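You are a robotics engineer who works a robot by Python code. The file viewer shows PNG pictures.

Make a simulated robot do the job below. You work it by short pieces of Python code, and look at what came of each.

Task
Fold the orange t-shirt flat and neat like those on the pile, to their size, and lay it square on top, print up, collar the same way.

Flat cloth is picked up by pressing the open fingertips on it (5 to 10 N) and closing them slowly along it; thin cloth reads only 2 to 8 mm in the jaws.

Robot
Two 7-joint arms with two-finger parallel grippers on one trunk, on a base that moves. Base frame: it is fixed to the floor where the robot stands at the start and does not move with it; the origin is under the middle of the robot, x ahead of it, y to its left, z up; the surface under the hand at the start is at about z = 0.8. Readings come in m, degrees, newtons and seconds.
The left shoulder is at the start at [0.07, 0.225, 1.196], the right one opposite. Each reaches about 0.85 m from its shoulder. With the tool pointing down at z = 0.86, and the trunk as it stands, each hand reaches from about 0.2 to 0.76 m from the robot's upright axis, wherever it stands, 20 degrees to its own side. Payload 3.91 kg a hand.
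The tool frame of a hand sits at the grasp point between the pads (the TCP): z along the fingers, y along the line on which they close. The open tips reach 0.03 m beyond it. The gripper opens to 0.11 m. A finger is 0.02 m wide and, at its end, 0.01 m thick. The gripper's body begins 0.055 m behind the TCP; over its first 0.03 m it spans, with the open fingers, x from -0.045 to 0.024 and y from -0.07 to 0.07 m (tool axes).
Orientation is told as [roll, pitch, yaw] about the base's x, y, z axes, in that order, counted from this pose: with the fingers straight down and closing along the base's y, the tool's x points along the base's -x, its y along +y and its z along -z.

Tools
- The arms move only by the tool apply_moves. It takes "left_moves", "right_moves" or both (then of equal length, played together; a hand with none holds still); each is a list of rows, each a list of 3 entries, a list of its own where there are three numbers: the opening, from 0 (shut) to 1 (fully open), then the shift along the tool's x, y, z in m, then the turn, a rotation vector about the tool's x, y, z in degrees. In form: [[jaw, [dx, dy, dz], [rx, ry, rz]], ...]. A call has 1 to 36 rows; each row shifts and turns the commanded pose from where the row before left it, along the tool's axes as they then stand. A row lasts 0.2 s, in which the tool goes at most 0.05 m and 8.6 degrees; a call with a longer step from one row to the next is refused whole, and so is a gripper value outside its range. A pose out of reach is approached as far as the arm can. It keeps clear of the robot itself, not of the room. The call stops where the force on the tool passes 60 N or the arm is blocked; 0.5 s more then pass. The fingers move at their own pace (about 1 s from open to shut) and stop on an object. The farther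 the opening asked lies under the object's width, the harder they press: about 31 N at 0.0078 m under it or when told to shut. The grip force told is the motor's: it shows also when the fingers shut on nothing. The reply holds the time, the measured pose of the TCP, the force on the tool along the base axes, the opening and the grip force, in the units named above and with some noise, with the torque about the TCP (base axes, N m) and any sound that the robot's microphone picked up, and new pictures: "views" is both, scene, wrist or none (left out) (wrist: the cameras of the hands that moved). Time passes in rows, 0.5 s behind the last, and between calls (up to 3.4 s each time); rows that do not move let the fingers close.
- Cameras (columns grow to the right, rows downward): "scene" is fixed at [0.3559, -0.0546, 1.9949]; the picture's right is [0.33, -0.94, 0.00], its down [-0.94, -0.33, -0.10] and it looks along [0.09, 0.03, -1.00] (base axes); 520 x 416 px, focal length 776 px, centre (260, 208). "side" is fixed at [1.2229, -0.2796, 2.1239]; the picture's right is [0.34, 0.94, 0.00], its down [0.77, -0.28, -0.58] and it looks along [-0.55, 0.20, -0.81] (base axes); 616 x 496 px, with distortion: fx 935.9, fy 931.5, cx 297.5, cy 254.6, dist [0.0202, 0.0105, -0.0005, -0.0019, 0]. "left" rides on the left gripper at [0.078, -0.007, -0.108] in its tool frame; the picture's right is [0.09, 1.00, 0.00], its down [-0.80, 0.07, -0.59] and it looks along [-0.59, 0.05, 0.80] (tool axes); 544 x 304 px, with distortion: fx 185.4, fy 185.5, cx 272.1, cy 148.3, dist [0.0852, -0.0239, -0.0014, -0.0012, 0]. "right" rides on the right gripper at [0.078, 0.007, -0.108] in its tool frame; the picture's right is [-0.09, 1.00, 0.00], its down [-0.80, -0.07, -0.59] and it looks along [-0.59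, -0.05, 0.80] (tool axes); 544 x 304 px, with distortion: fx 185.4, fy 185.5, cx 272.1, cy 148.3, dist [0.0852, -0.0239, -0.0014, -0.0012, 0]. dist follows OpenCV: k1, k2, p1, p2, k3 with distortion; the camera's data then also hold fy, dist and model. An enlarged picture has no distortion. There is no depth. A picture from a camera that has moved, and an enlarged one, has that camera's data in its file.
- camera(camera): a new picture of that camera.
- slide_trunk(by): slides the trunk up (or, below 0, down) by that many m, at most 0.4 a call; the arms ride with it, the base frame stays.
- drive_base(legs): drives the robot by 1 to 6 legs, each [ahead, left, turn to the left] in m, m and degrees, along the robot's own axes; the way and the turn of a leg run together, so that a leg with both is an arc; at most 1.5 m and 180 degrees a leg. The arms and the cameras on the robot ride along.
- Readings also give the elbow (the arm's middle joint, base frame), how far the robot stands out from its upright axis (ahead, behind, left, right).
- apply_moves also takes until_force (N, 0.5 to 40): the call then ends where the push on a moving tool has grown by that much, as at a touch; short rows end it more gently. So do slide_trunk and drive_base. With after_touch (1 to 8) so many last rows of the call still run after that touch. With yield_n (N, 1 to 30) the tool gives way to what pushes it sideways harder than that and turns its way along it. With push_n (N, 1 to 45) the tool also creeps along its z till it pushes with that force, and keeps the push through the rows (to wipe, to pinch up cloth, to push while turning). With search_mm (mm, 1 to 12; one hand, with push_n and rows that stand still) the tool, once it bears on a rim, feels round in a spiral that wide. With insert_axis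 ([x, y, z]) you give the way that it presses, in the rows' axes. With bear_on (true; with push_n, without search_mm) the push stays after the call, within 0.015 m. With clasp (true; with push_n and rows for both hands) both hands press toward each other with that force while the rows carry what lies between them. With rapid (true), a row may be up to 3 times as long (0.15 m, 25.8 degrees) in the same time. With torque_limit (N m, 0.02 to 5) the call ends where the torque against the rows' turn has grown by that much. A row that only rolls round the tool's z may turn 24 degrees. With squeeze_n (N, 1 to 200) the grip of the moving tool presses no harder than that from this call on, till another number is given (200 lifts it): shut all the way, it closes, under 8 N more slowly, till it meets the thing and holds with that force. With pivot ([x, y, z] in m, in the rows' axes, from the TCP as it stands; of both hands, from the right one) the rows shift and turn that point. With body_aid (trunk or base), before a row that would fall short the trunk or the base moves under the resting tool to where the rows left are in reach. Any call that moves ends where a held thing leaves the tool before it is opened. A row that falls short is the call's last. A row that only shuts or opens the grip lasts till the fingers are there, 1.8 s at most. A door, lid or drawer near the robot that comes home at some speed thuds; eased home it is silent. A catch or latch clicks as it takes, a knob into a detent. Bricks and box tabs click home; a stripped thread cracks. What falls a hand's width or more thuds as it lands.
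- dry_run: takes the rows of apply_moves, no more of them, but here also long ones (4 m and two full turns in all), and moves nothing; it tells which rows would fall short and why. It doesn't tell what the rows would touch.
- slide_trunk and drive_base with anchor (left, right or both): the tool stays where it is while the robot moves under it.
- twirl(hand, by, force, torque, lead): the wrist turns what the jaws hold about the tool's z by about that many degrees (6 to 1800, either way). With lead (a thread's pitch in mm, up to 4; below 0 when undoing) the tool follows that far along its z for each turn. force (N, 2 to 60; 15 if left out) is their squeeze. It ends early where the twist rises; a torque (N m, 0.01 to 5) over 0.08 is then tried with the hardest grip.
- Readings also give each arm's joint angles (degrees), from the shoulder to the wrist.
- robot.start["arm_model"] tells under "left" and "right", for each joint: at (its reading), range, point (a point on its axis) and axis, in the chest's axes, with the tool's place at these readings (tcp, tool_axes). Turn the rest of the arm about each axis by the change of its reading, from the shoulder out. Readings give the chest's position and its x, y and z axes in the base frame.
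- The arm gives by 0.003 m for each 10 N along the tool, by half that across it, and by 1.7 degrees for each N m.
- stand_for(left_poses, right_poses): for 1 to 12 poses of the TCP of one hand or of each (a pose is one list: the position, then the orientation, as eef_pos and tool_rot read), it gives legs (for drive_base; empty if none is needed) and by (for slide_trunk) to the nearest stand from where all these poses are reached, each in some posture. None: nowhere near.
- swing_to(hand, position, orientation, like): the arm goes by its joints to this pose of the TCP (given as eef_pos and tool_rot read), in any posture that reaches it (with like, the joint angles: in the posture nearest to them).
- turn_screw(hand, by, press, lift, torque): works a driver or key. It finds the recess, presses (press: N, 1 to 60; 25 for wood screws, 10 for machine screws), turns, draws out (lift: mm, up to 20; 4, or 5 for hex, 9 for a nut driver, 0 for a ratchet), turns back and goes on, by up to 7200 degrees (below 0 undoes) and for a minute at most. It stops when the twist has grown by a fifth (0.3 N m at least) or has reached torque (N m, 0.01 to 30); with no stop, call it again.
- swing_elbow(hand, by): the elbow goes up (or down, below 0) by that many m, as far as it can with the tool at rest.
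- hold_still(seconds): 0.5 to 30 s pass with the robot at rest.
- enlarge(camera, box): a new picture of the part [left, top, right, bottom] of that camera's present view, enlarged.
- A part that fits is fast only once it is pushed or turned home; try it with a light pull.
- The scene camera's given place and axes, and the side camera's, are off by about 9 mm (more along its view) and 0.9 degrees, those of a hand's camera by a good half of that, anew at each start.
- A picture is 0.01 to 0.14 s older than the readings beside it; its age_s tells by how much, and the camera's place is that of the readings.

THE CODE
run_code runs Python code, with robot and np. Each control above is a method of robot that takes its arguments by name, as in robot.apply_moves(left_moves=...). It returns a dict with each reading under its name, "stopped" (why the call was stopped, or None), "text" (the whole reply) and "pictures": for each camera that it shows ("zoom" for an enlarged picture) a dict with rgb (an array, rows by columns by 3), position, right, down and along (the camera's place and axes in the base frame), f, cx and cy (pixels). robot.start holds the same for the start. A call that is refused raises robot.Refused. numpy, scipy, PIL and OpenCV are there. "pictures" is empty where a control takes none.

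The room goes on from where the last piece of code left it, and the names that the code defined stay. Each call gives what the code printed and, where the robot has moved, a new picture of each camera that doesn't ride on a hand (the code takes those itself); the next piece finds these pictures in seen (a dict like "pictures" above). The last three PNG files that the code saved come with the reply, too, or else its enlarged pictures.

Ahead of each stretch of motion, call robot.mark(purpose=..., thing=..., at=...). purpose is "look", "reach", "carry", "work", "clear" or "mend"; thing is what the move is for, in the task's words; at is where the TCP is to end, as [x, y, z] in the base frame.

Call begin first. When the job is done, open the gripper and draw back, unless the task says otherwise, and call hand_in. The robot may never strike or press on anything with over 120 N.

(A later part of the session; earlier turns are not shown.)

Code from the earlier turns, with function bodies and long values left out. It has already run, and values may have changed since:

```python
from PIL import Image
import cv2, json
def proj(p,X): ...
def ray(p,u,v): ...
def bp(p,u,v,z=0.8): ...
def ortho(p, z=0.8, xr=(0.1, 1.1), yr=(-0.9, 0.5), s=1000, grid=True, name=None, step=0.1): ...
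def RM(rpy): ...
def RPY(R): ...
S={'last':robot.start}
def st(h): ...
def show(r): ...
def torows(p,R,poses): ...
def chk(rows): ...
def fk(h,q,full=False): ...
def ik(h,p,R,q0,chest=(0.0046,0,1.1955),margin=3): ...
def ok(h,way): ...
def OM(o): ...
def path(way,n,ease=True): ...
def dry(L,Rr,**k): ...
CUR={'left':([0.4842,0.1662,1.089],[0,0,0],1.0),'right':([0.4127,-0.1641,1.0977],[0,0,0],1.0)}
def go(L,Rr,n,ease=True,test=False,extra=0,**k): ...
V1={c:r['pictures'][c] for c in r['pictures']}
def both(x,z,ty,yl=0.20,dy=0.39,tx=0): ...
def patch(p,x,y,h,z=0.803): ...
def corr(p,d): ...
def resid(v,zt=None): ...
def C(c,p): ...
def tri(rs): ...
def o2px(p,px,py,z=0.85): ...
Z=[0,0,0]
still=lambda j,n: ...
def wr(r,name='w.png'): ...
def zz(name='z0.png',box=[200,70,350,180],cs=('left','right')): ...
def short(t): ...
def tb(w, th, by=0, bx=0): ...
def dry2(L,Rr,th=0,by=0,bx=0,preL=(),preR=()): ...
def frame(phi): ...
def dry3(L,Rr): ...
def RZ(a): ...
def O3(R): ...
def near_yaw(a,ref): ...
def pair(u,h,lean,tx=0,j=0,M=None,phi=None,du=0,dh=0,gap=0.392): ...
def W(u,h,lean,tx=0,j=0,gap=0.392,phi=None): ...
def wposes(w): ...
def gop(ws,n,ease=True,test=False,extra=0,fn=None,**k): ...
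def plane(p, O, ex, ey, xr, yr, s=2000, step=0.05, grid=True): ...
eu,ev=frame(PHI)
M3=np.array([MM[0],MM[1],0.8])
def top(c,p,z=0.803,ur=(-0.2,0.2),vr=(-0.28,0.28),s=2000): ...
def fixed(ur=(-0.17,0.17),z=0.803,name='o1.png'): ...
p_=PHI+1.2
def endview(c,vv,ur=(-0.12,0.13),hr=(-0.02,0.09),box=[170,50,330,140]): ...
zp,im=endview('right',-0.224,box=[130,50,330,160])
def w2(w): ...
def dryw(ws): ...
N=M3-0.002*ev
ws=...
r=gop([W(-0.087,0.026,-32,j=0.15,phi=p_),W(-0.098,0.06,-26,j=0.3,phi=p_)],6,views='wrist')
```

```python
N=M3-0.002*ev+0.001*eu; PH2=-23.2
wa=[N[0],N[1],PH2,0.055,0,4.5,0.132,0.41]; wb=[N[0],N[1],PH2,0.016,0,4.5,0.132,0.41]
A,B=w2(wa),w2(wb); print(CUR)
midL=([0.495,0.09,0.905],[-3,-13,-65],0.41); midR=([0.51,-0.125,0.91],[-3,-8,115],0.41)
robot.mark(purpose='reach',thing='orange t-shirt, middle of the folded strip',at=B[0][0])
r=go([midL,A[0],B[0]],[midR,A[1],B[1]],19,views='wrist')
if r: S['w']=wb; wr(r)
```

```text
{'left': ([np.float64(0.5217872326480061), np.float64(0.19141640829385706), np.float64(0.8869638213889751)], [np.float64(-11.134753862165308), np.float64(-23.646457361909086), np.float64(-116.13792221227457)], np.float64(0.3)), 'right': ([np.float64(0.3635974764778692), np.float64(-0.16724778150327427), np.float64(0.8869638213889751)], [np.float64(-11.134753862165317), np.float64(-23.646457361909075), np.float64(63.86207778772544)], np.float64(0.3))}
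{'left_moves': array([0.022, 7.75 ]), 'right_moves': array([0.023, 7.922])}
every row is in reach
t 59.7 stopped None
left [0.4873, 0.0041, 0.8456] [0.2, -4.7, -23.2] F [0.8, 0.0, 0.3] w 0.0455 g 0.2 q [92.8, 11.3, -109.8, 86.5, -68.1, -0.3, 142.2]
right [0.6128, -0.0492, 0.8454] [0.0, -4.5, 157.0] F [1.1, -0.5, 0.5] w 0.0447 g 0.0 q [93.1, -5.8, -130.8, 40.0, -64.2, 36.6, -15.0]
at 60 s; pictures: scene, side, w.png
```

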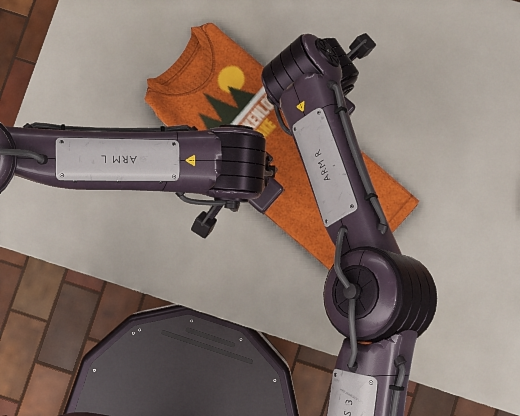

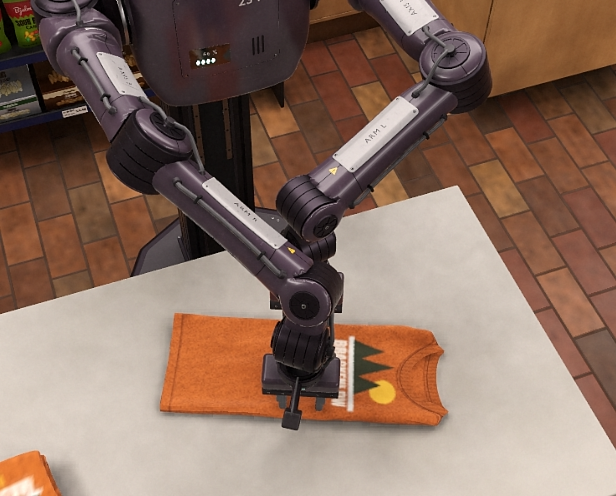

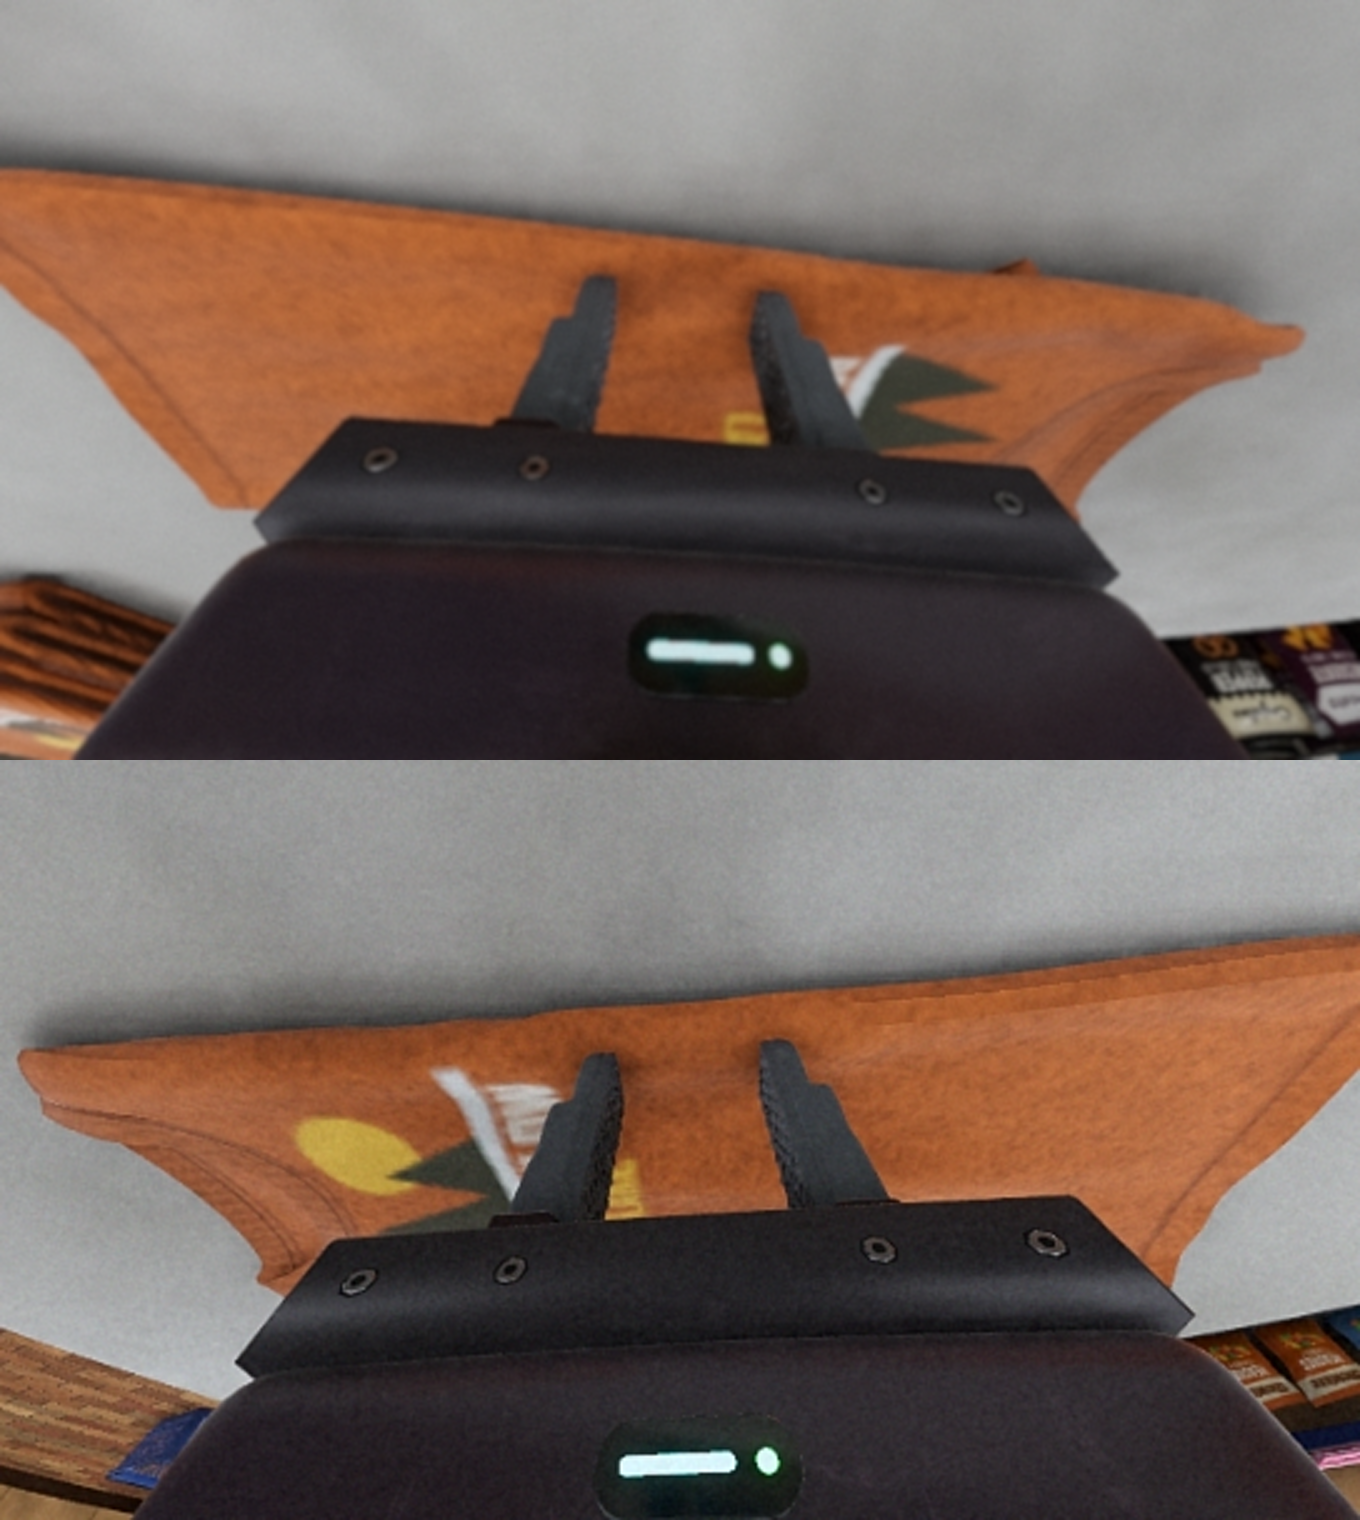

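```python
robot.mark(purpose='work',thing='pinch the folded strip at its middle',at=[0.489,0.004,0.835])
rows=[[0.41,[0,0,0.003],Z]]*2+still(0.41,7)+[[j,Z,Z] for j in(0.355,0.30,0.245,0.19,0.0,0.0)]
r=robot.apply_moves(left_moves=rows,right_moves=rows,push_n=8,views='wrist'); show(r)
wr(r); zz()
```

```text
t 68.7 stopped None
left [0.4886, 0.0032, 0.8357] [0.0, -4.7, -23.2] F [-0.1, 0.2, 8.0] w 0.0075 g 18.5 q [91.3, 10.9, -110.1, 84.8, -67.3, -0.8, 141.0]
right [0.6122, -0.0493, 0.8349] [0.1, -4.4, 156.8] F [0.7, -0.8, 7.7] w 0.007 g 15.4 q [91.4, -6.9, -131.8, 37.7, -63.6, 37.0, -15.1]
at 69 s; pictures: scene, side, w.png, z0.png
```

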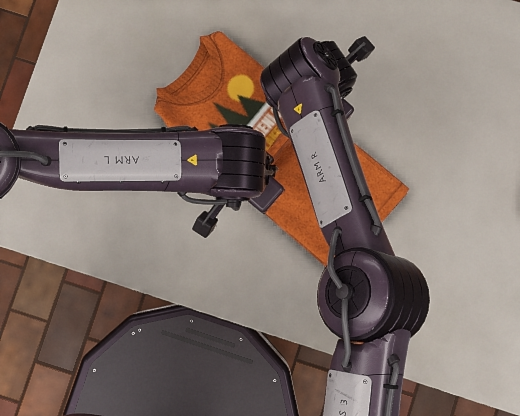

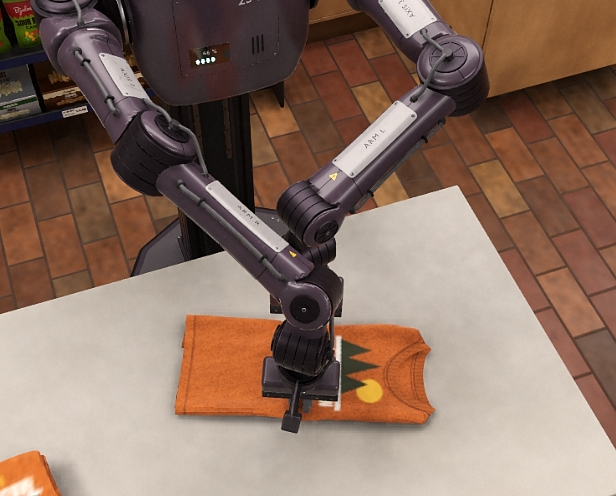

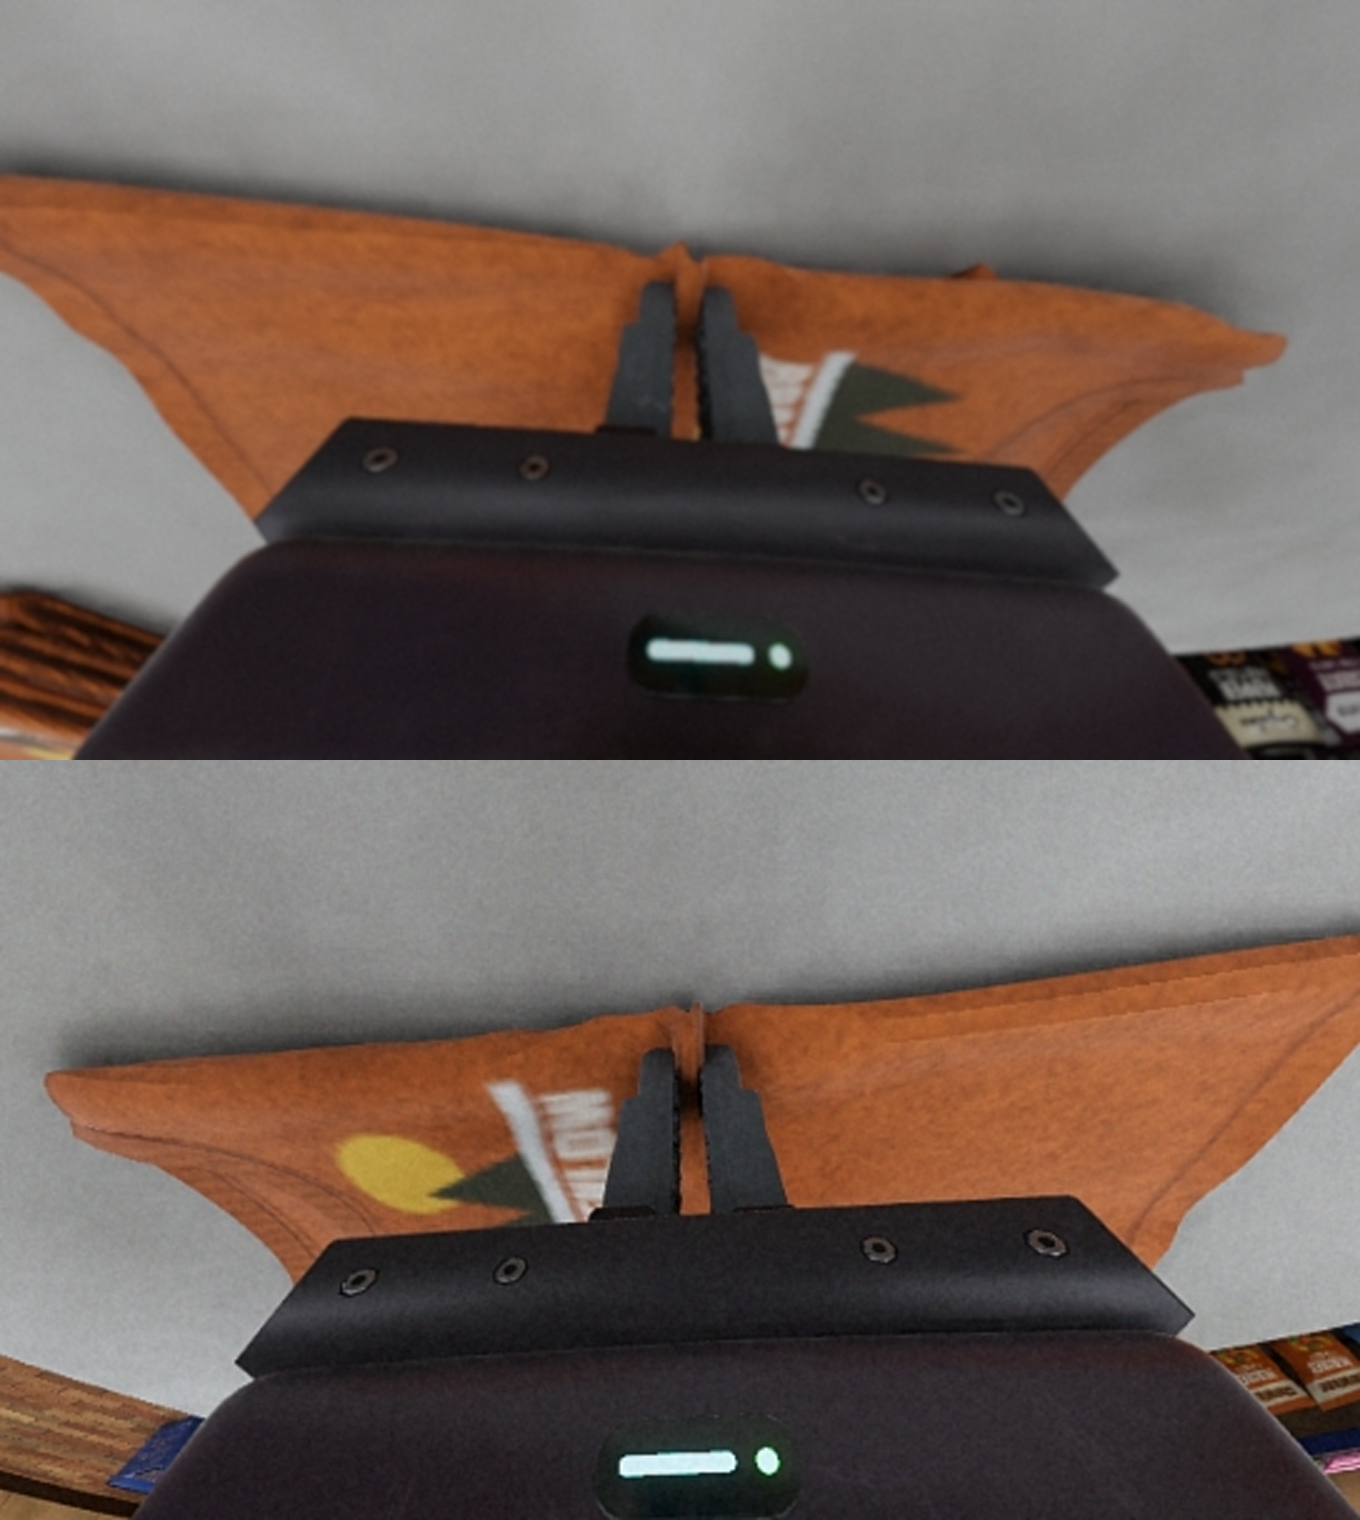

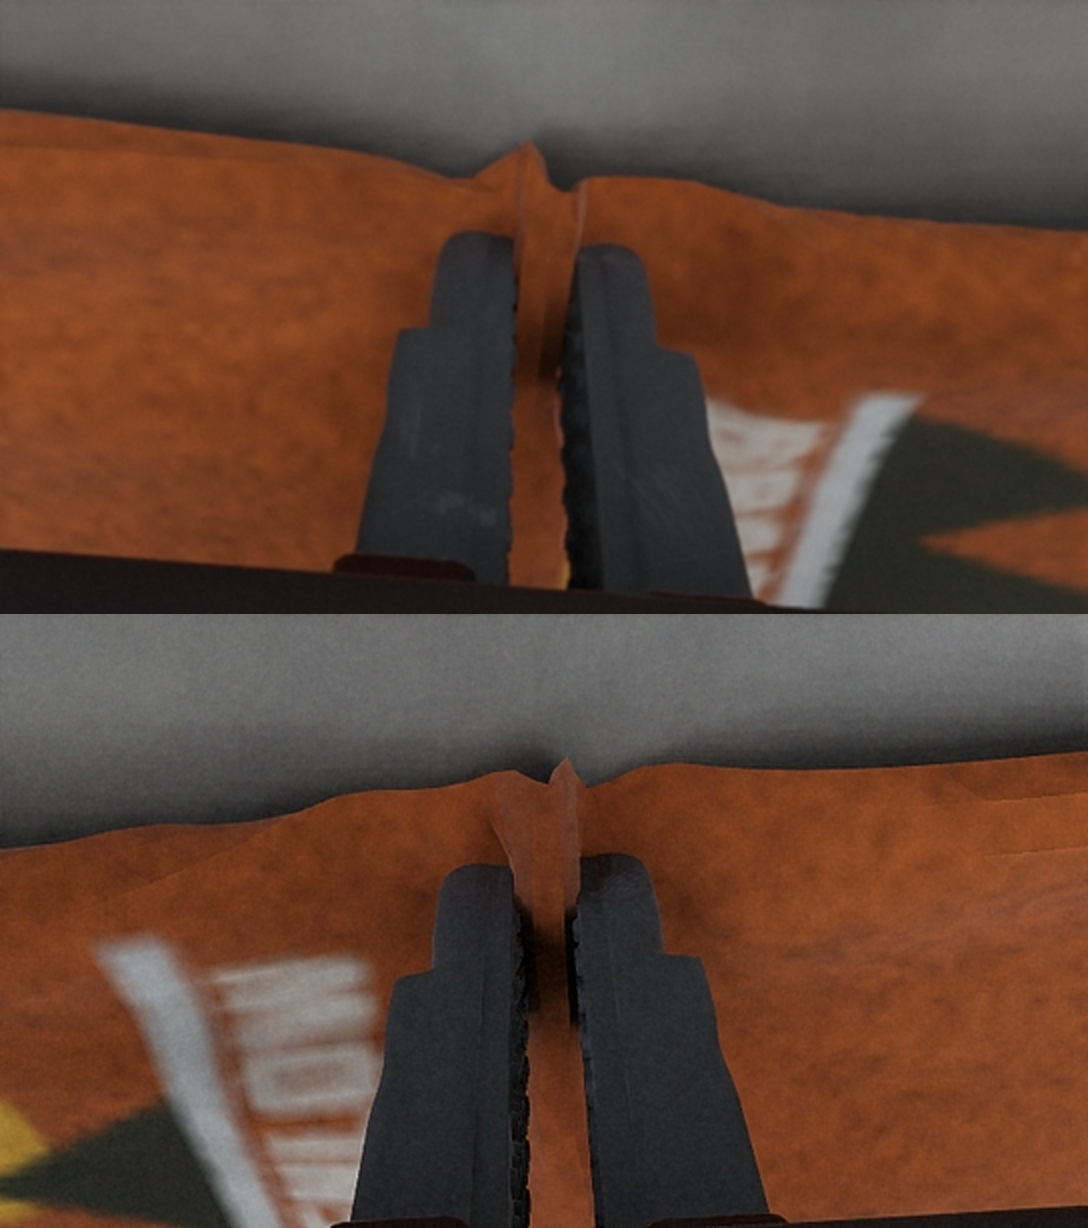

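```python
a2,b2=frame(PH2)
def W2(v,h,lean,sp=4.5,j=0,phi=PH2,u=0):
    q=N+v*b2+u*a2; return [q[0],q[1],phi,h,lean,sp,0.132,j]
S['w']=W2(0,0.0052,0)
for k,ln in((1,15),(1,25),(0.7,15),(0.7,25),(0.5,15)):
    print(k,ln); gop([W2(0.02*k,0.045,ln*.2),W2(0.07*k,0.105,ln*.6),W2(0.11*k,0.17,ln),W2(0.125*k,0.24,ln)],22,fn=w2,test=True)
```

```text
1 15
{'left_moves': array([0.013, 1.378]), 'right_moves': array([0.013, 1.378])}
every row is in reach
1 25
{'left_moves': array([0.013, 2.325]), 'right_moves': array([0.013, 2.325])}
every row is in reach
0.7 15
{'left_moves': array([0.012, 1.406]), 'right_moves': array([0.012, 1.406])}
every row is in reach
0.7 25
{'left_moves': array([0.012, 2.37 ]), 'right_moves': array([0.012, 2.37 ])}
every row is in reach
0.5 15
{'left_moves': array([0.012, 1.413]), 'right_moves': array([0.012, 1.413])}
every row is in reach
at 69 s; pictures: scene, side
```

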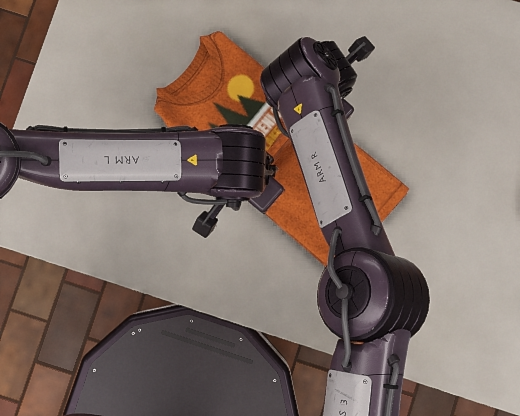

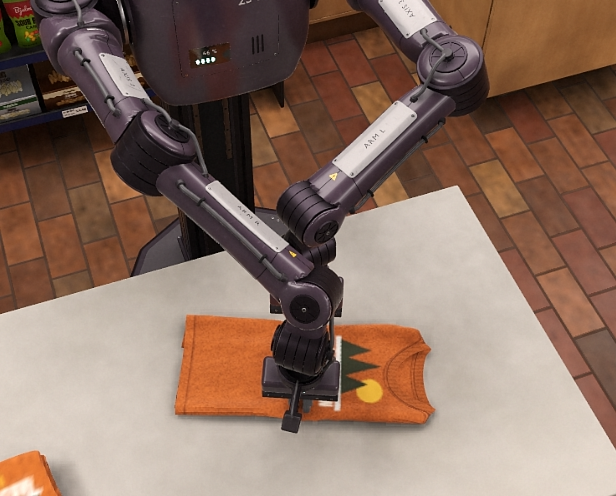

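```python
k,ln=0.9,12
ws=[W2(0.02*k,0.045,ln*.2),W2(0.07*k,0.105,ln*.6),W2(0.11*k,0.17,ln),W2(0.12*k,0.24,ln)]
robot.mark(purpose='work',thing='fold the orange t-shirt in half by lifting its middle',at=w2(ws[-1])[0][0])
r=gop(ws,26,fn=w2,extra=1,views='wrist'); wr(r); zz(box=[170,10,380,150])
```

```text
{'left_moves': array([0.011, 0.923]), 'right_moves': array([0.011, 0.923])}
every row is in reach
t 75.0 stopped None
left [0.5264, 0.0994, 1.0668] [12.0, -4.4, -24.2] F [0.3, -0.3, -0.2] w 0.0073 g 17.5 q [133.3, 12.8, -124.6, 93.0, -72.5, 29.3, 138.1]
right [0.6532, 0.0448, 1.0641] [-11.8, -4.5, 157.8] F [0.1, -0.7, -0.6] w 0.007 g 14.3 q [114.0, -16.5, -143.5, 32.6, -50.1, 68.8, 2.2]
aim [0.5273 0.0982 1.0693] [0.653  0.0444 1.0693]
at 76 s; pictures: scene, side, w.png, z0.png
```

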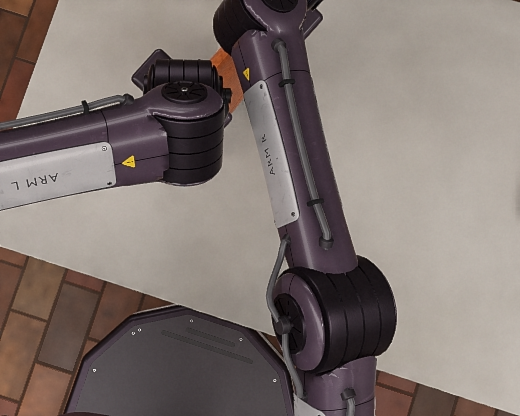

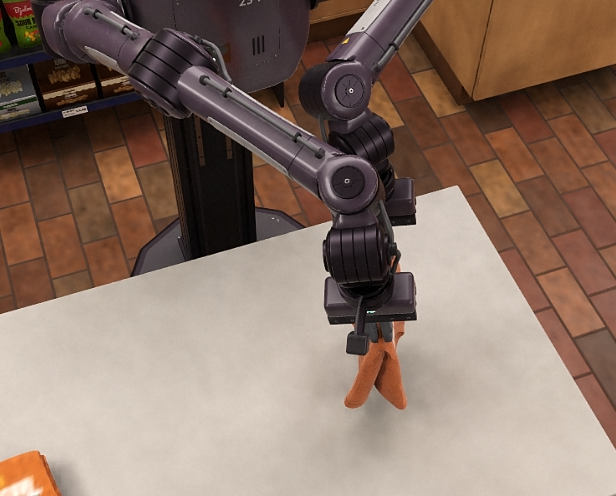

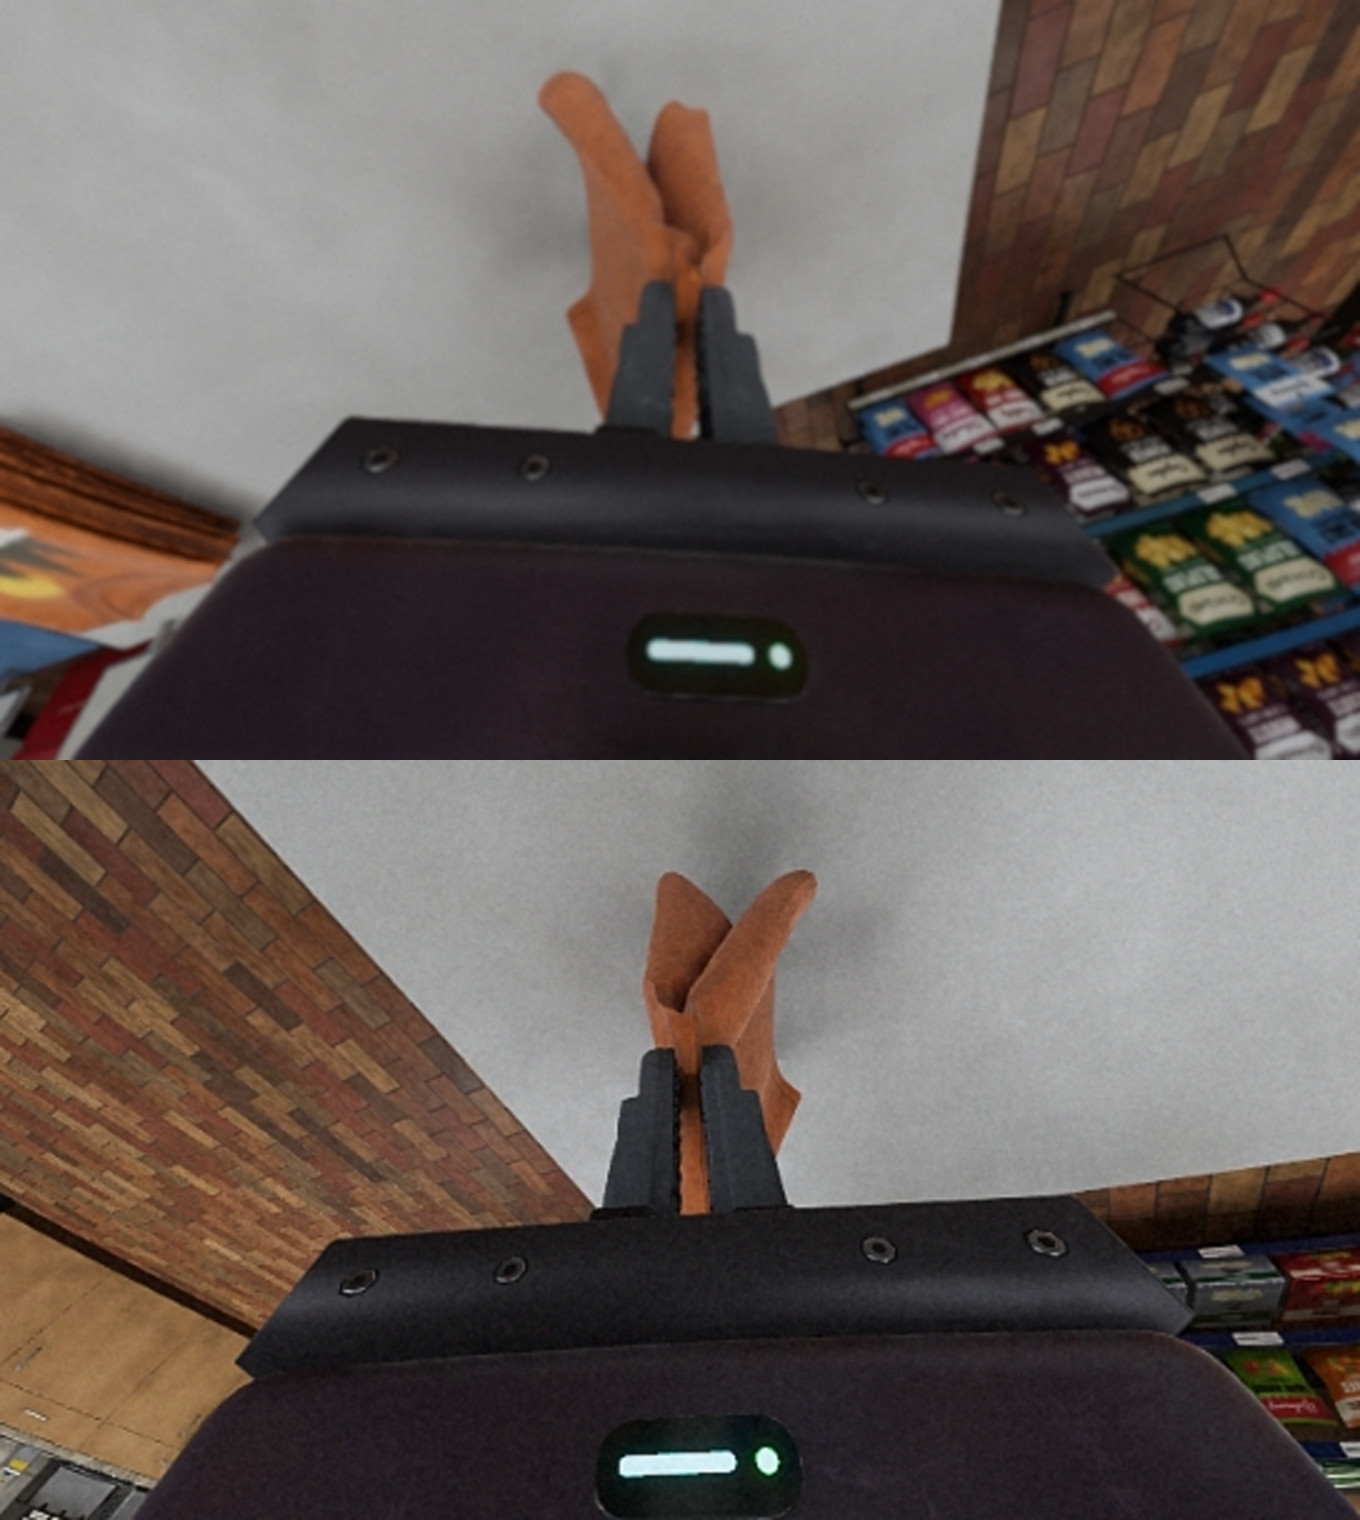

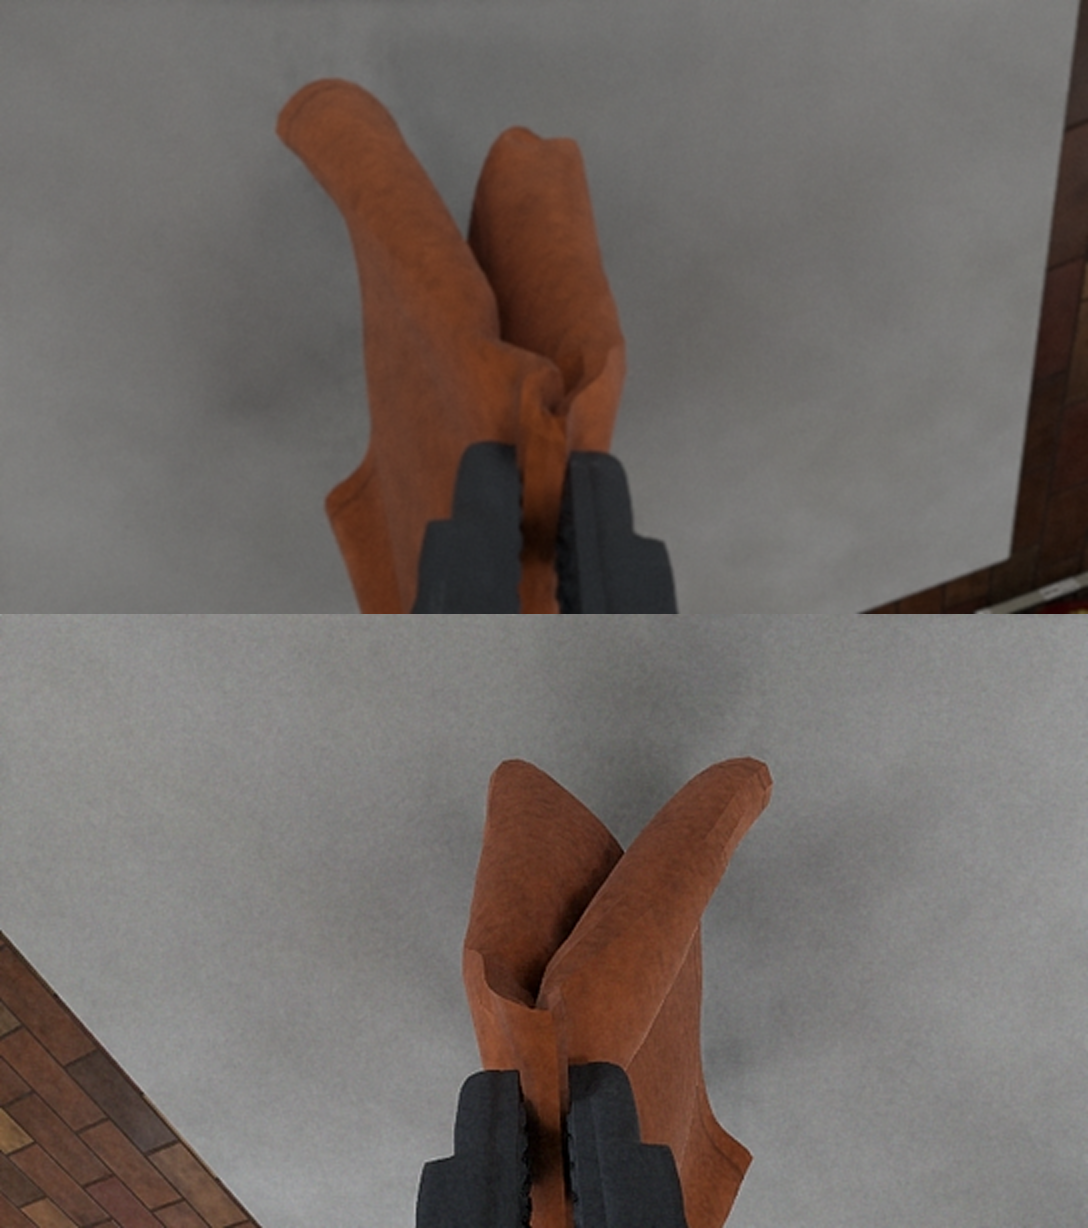

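```python
ws=[[0.595,0.03,-50,0.275,14,4.5,0.132,0],[0.60,-0.04,-82,0.305,18,4.5,0.132,0]]
robot.mark(purpose='carry',thing='folded orange t-shirt, toward the pile',at=w2(ws[-1])[0][0])
r=gop(ws,18,fn=w2,views='wrist'); wr(r); V3=dict(r['pictures'])
zs=robot.enlarge(camera='side',box=[190,240,390,440])['pictures']['zoom']
Image.fromarray(cv2.resize(zs['rgb'],None,fx=2,fy=2,interpolation=cv2.INTER_CUBIC)).save('z0.png')
```

```text
{'left_moves': array([0.008, 3.717]), 'right_moves': array([0.011, 3.717])}
every row is in reach
t 80.6 stopped None
left [0.5815, 0.0257, 1.134] [17.9, -4.1, -83.2] F [-0.6, -0.7, 0.3] w 0.007 g 16.6 q [138.8, 5.9, -127.3, 82.5, -58.0, 34.4, 84.7]
right [0.6002, -0.1088, 1.1334] [-18.1, -4.4, 99.2] F [1.1, -0.5, -1.3] w 0.007 g 14.6 q [128.3, 24.2, -114.1, 81.7, -71.3, 24.7, 50.8]
aim [0.5813 0.0264 1.1334] [ 0.6004 -0.109   1.1334]
at 82 s; pictures: scene, side, w.png, z0.png
```

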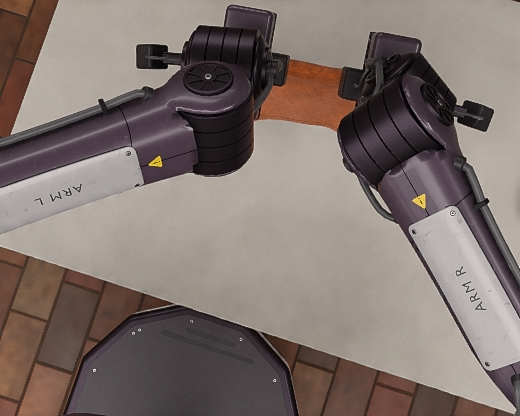

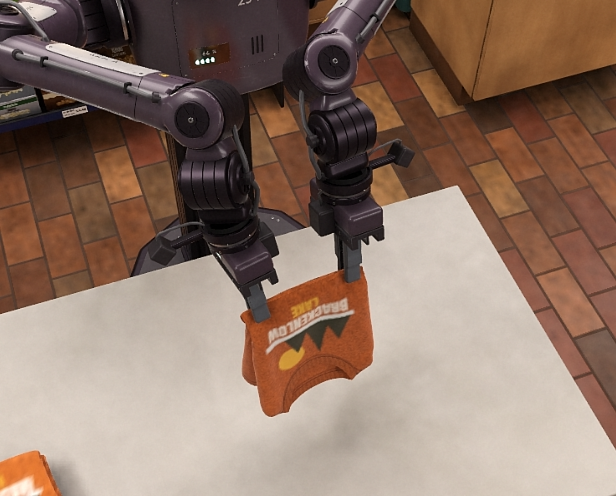

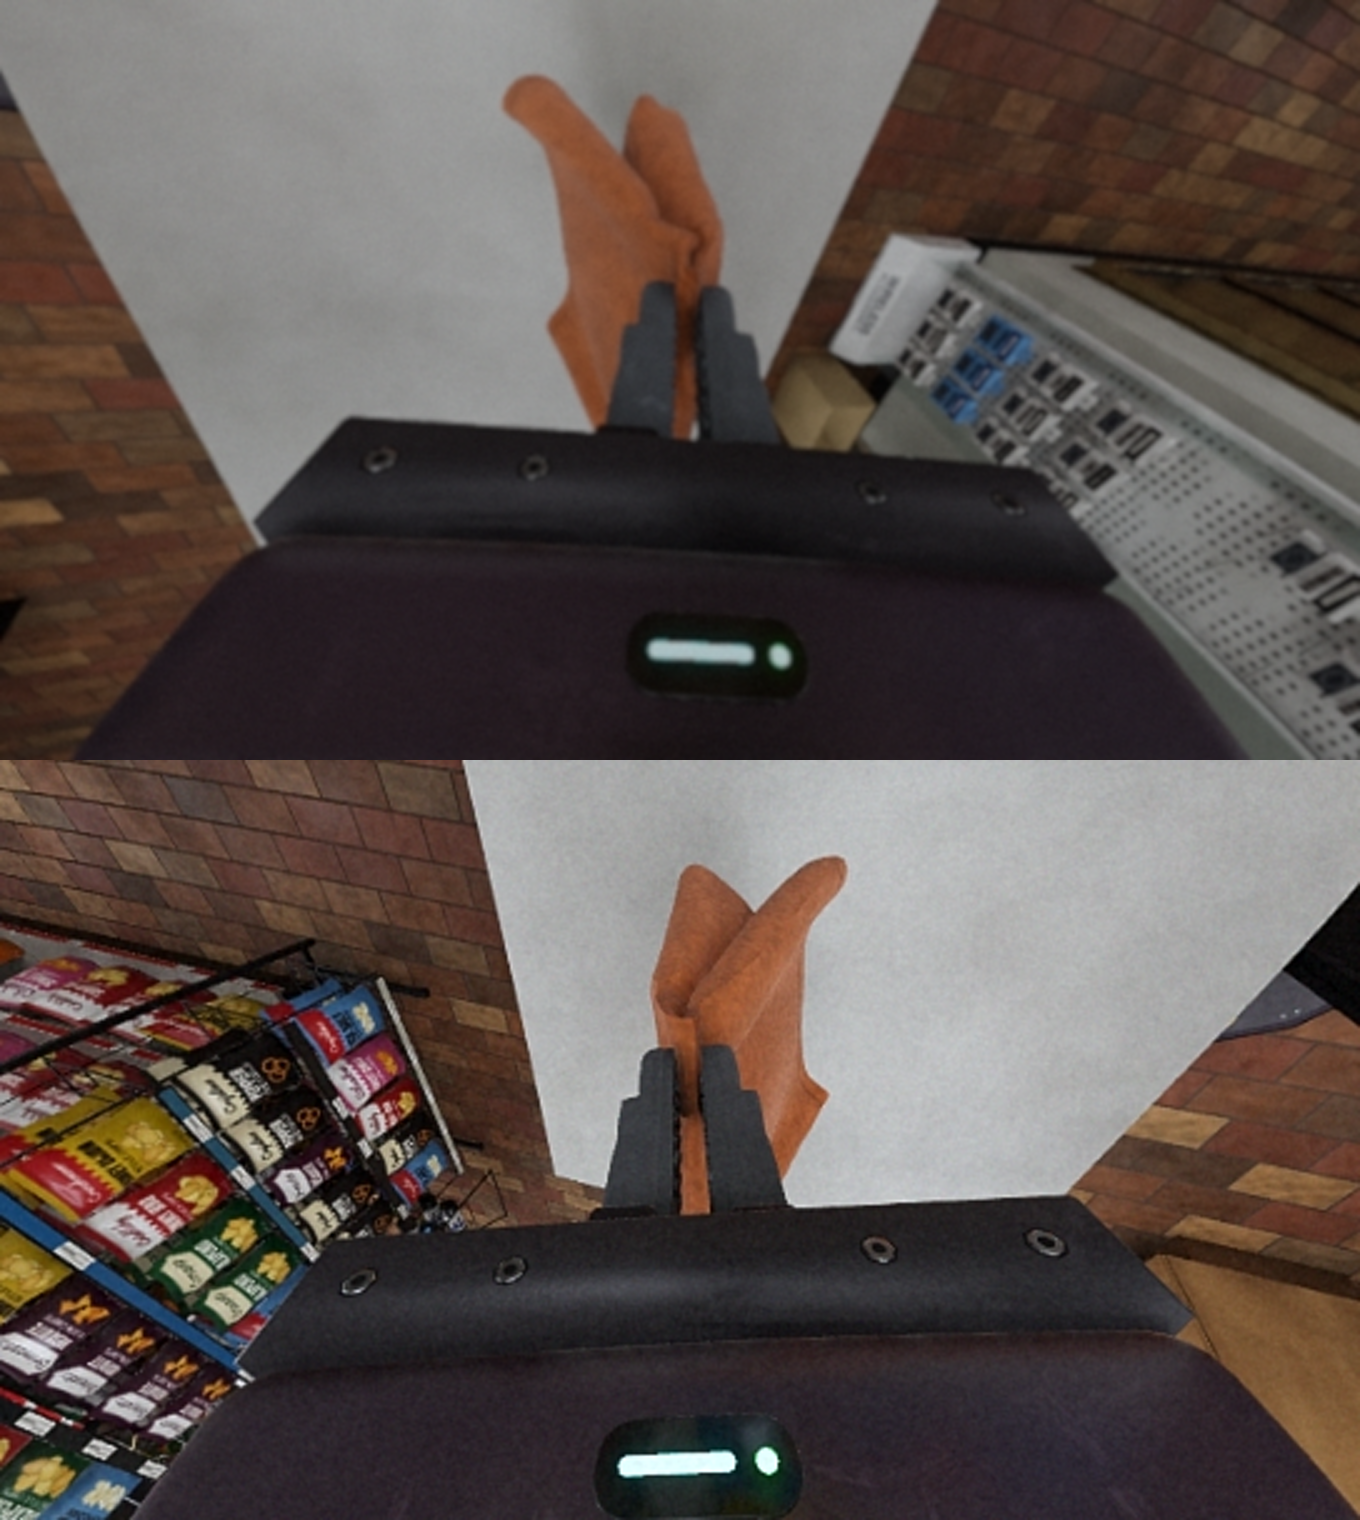

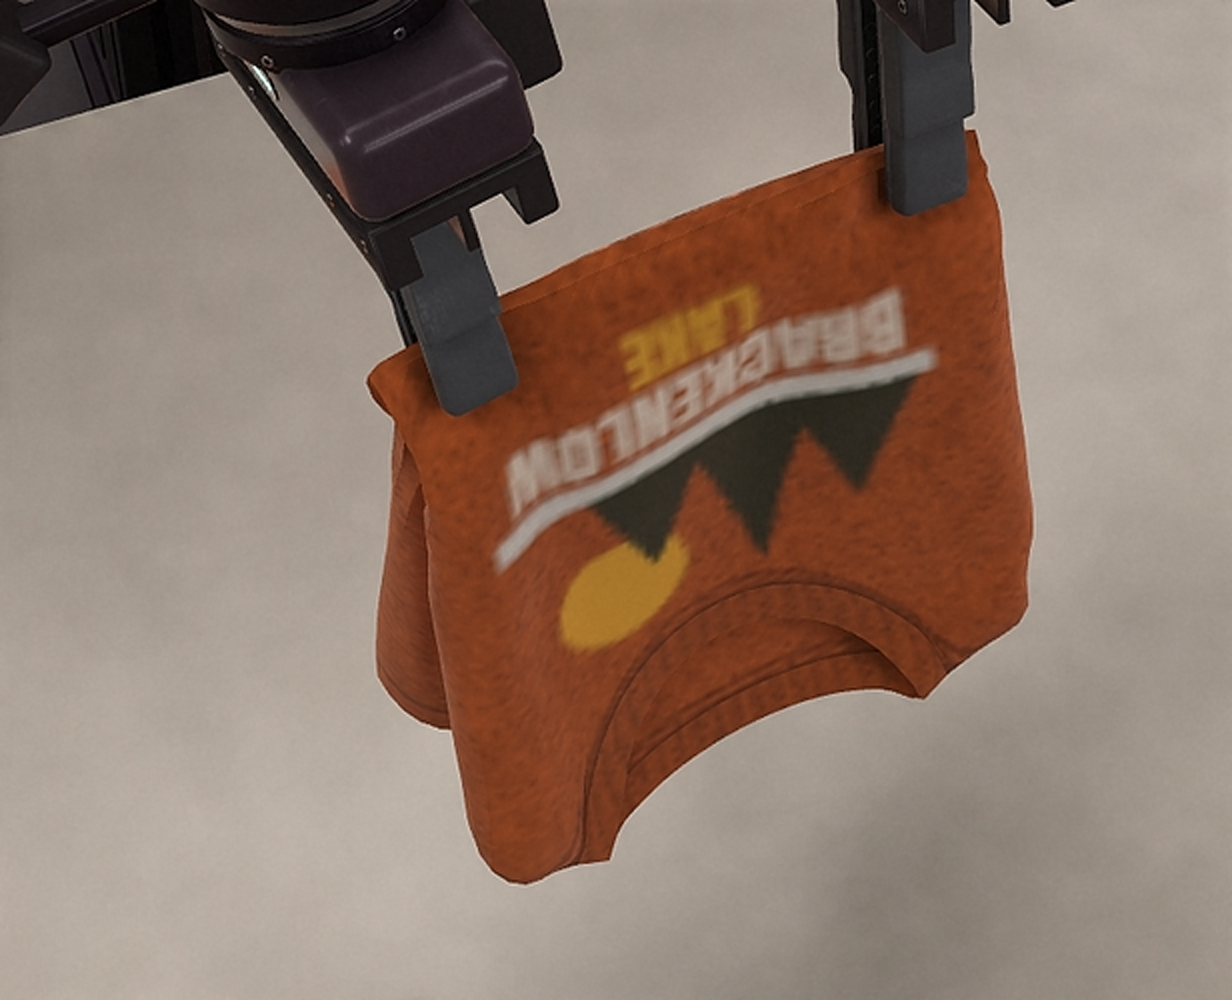

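```python
a3,b3=frame(-82); O=np.array([0.60,-0.04,1.105])
Lc,Rc=C('left',V3['left']),C('right',V3['right']); Sc=C('side',zs)
for nm,l in {'hemL':[(Lc,(506/2.5,97/2.5)),(Rc,(826/2.5,336/2.5))],'hemR':[(Lc,(549/2.5,326/2.5)),(Rc,(844/2.5,112/2.5))],'hemR2':[(Rc,(835/2.5,99/2.5)),(Sc,(400/2,705/2))],'shR':[(Rc,(690/2.5,106/2.5)),(Sc,(515/2,882/2))],'shL':[(Lc,(650/2.5,97/2.5)),(Sc,(1025/2,615/2))]}.items():
    X,e=tri(l); print(nm,'u %.3f v %.3f dz %.3f'%((X-O)@a3,(X-O)@b3,X[2]-O[2]),np.round(e,4))
# table's far edge and the sign's feet
p=C('right',V1['right'])
for uv in[(520/3,543/3),(512/3,565/3),(1400/3,553/3),(432/3,555/3)]: print(np.round(bp(p,*uv,0.8),3))
robot.mark(purpose='carry',thing='folded orange t-shirt, to the pile',at=[0.58,-0.434,1.134])
r=robot.drive_base(legs=[[0,-0.46,0]]); show(r); print(r['text'])
V4={c:robot.camera(camera=c)['pictures'][c] for c in('left','right')}; wr({'pictures':V4})
```

```text
hemL u -0.082 v -0.045 dz -0.196 [0.0007 0.0007]
hemR u 0.077 v -0.036 dz -0.194 [0.0006 0.0006]
hemR2 u 0.080 v -0.029 dz -0.219 [0.001 0.001]
shR u 0.084 v 0.053 dz -0.186 [0.0012 0.0012]
shL u -0.089 v 0.041 dz -0.193 [0.0026 0.0026]
[ 0.884 -0.637  0.8  ]
[ 0.914 -0.653  0.8  ]
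[0.894 0.182 0.8  ]
[ 0.899 -0.72   0.8  ]
t 84.9 stopped None
left [0.5811, -0.4332, 1.1341] [18.3, -4.1, -83.6] F [-0.5, -0.4, 0.4] w 0.007 g 17.1 q [138.9, 6.2, -127.1, 83.1, -57.8, 33.8, 84.7]
right [0.6003, -0.5675, 1.1332] [-18.1, -4.4, 99.3] F [0.8, 0.0, -1.5] w 0.007 g 14.5 q [128.3, 24.2, -114.1, 81.8, -71.3, 24.6, 50.8]
time_s: 84.9
left_eef_pos: [0.5811, -0.4332, 1.1341]
left_tool_rot: [18.3, -4.1, -83.6]
left_ft_force: [-0.5, -0.4, 0.4]
left_ft_torque: [-0.07, 0.04, -0.12]
left_width: 0.007
left_grasp_force: 17.1
left_joint angles: [138.9, 6.2, -127.1, 83.1, -57.8, 33.8, 84.7]
left_elbow: [0.276, -0.216, 1.415]
right_eef_pos: [0.6003, -0.5675, 1.1332]
right_tool_rot: [-18.1, -4.4, 99.3]
right_ft_force: [0.8, 0.0, -1.5]
right_ft_torque: [0.05, 0.25, 0.1]
right_width: 0.007
right_grasp_force: 14.5
right_joint angles: [128.3, 24.2, -114.1, 81.8, -71.3, 24.6, 50.8]
right_elbow: [0.296, -0.789, 1.365]
trunk travel left (down, up): [-0.692, 0.248]
robot x, y, heading: [0.0004, -0.4584, -0.2]
stands out: [0.64, 0.26, 0.31, 0.41]
chest position: [0.0059, -0.4593, 1.1969]
chest axes: [[1.0, 0.0004, -0.0047], [-0.0004, 1.0, 0.0011], [0.0047, -0.0011, 1.0]]
at 85 s; pictures: scene, side, w.png
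```

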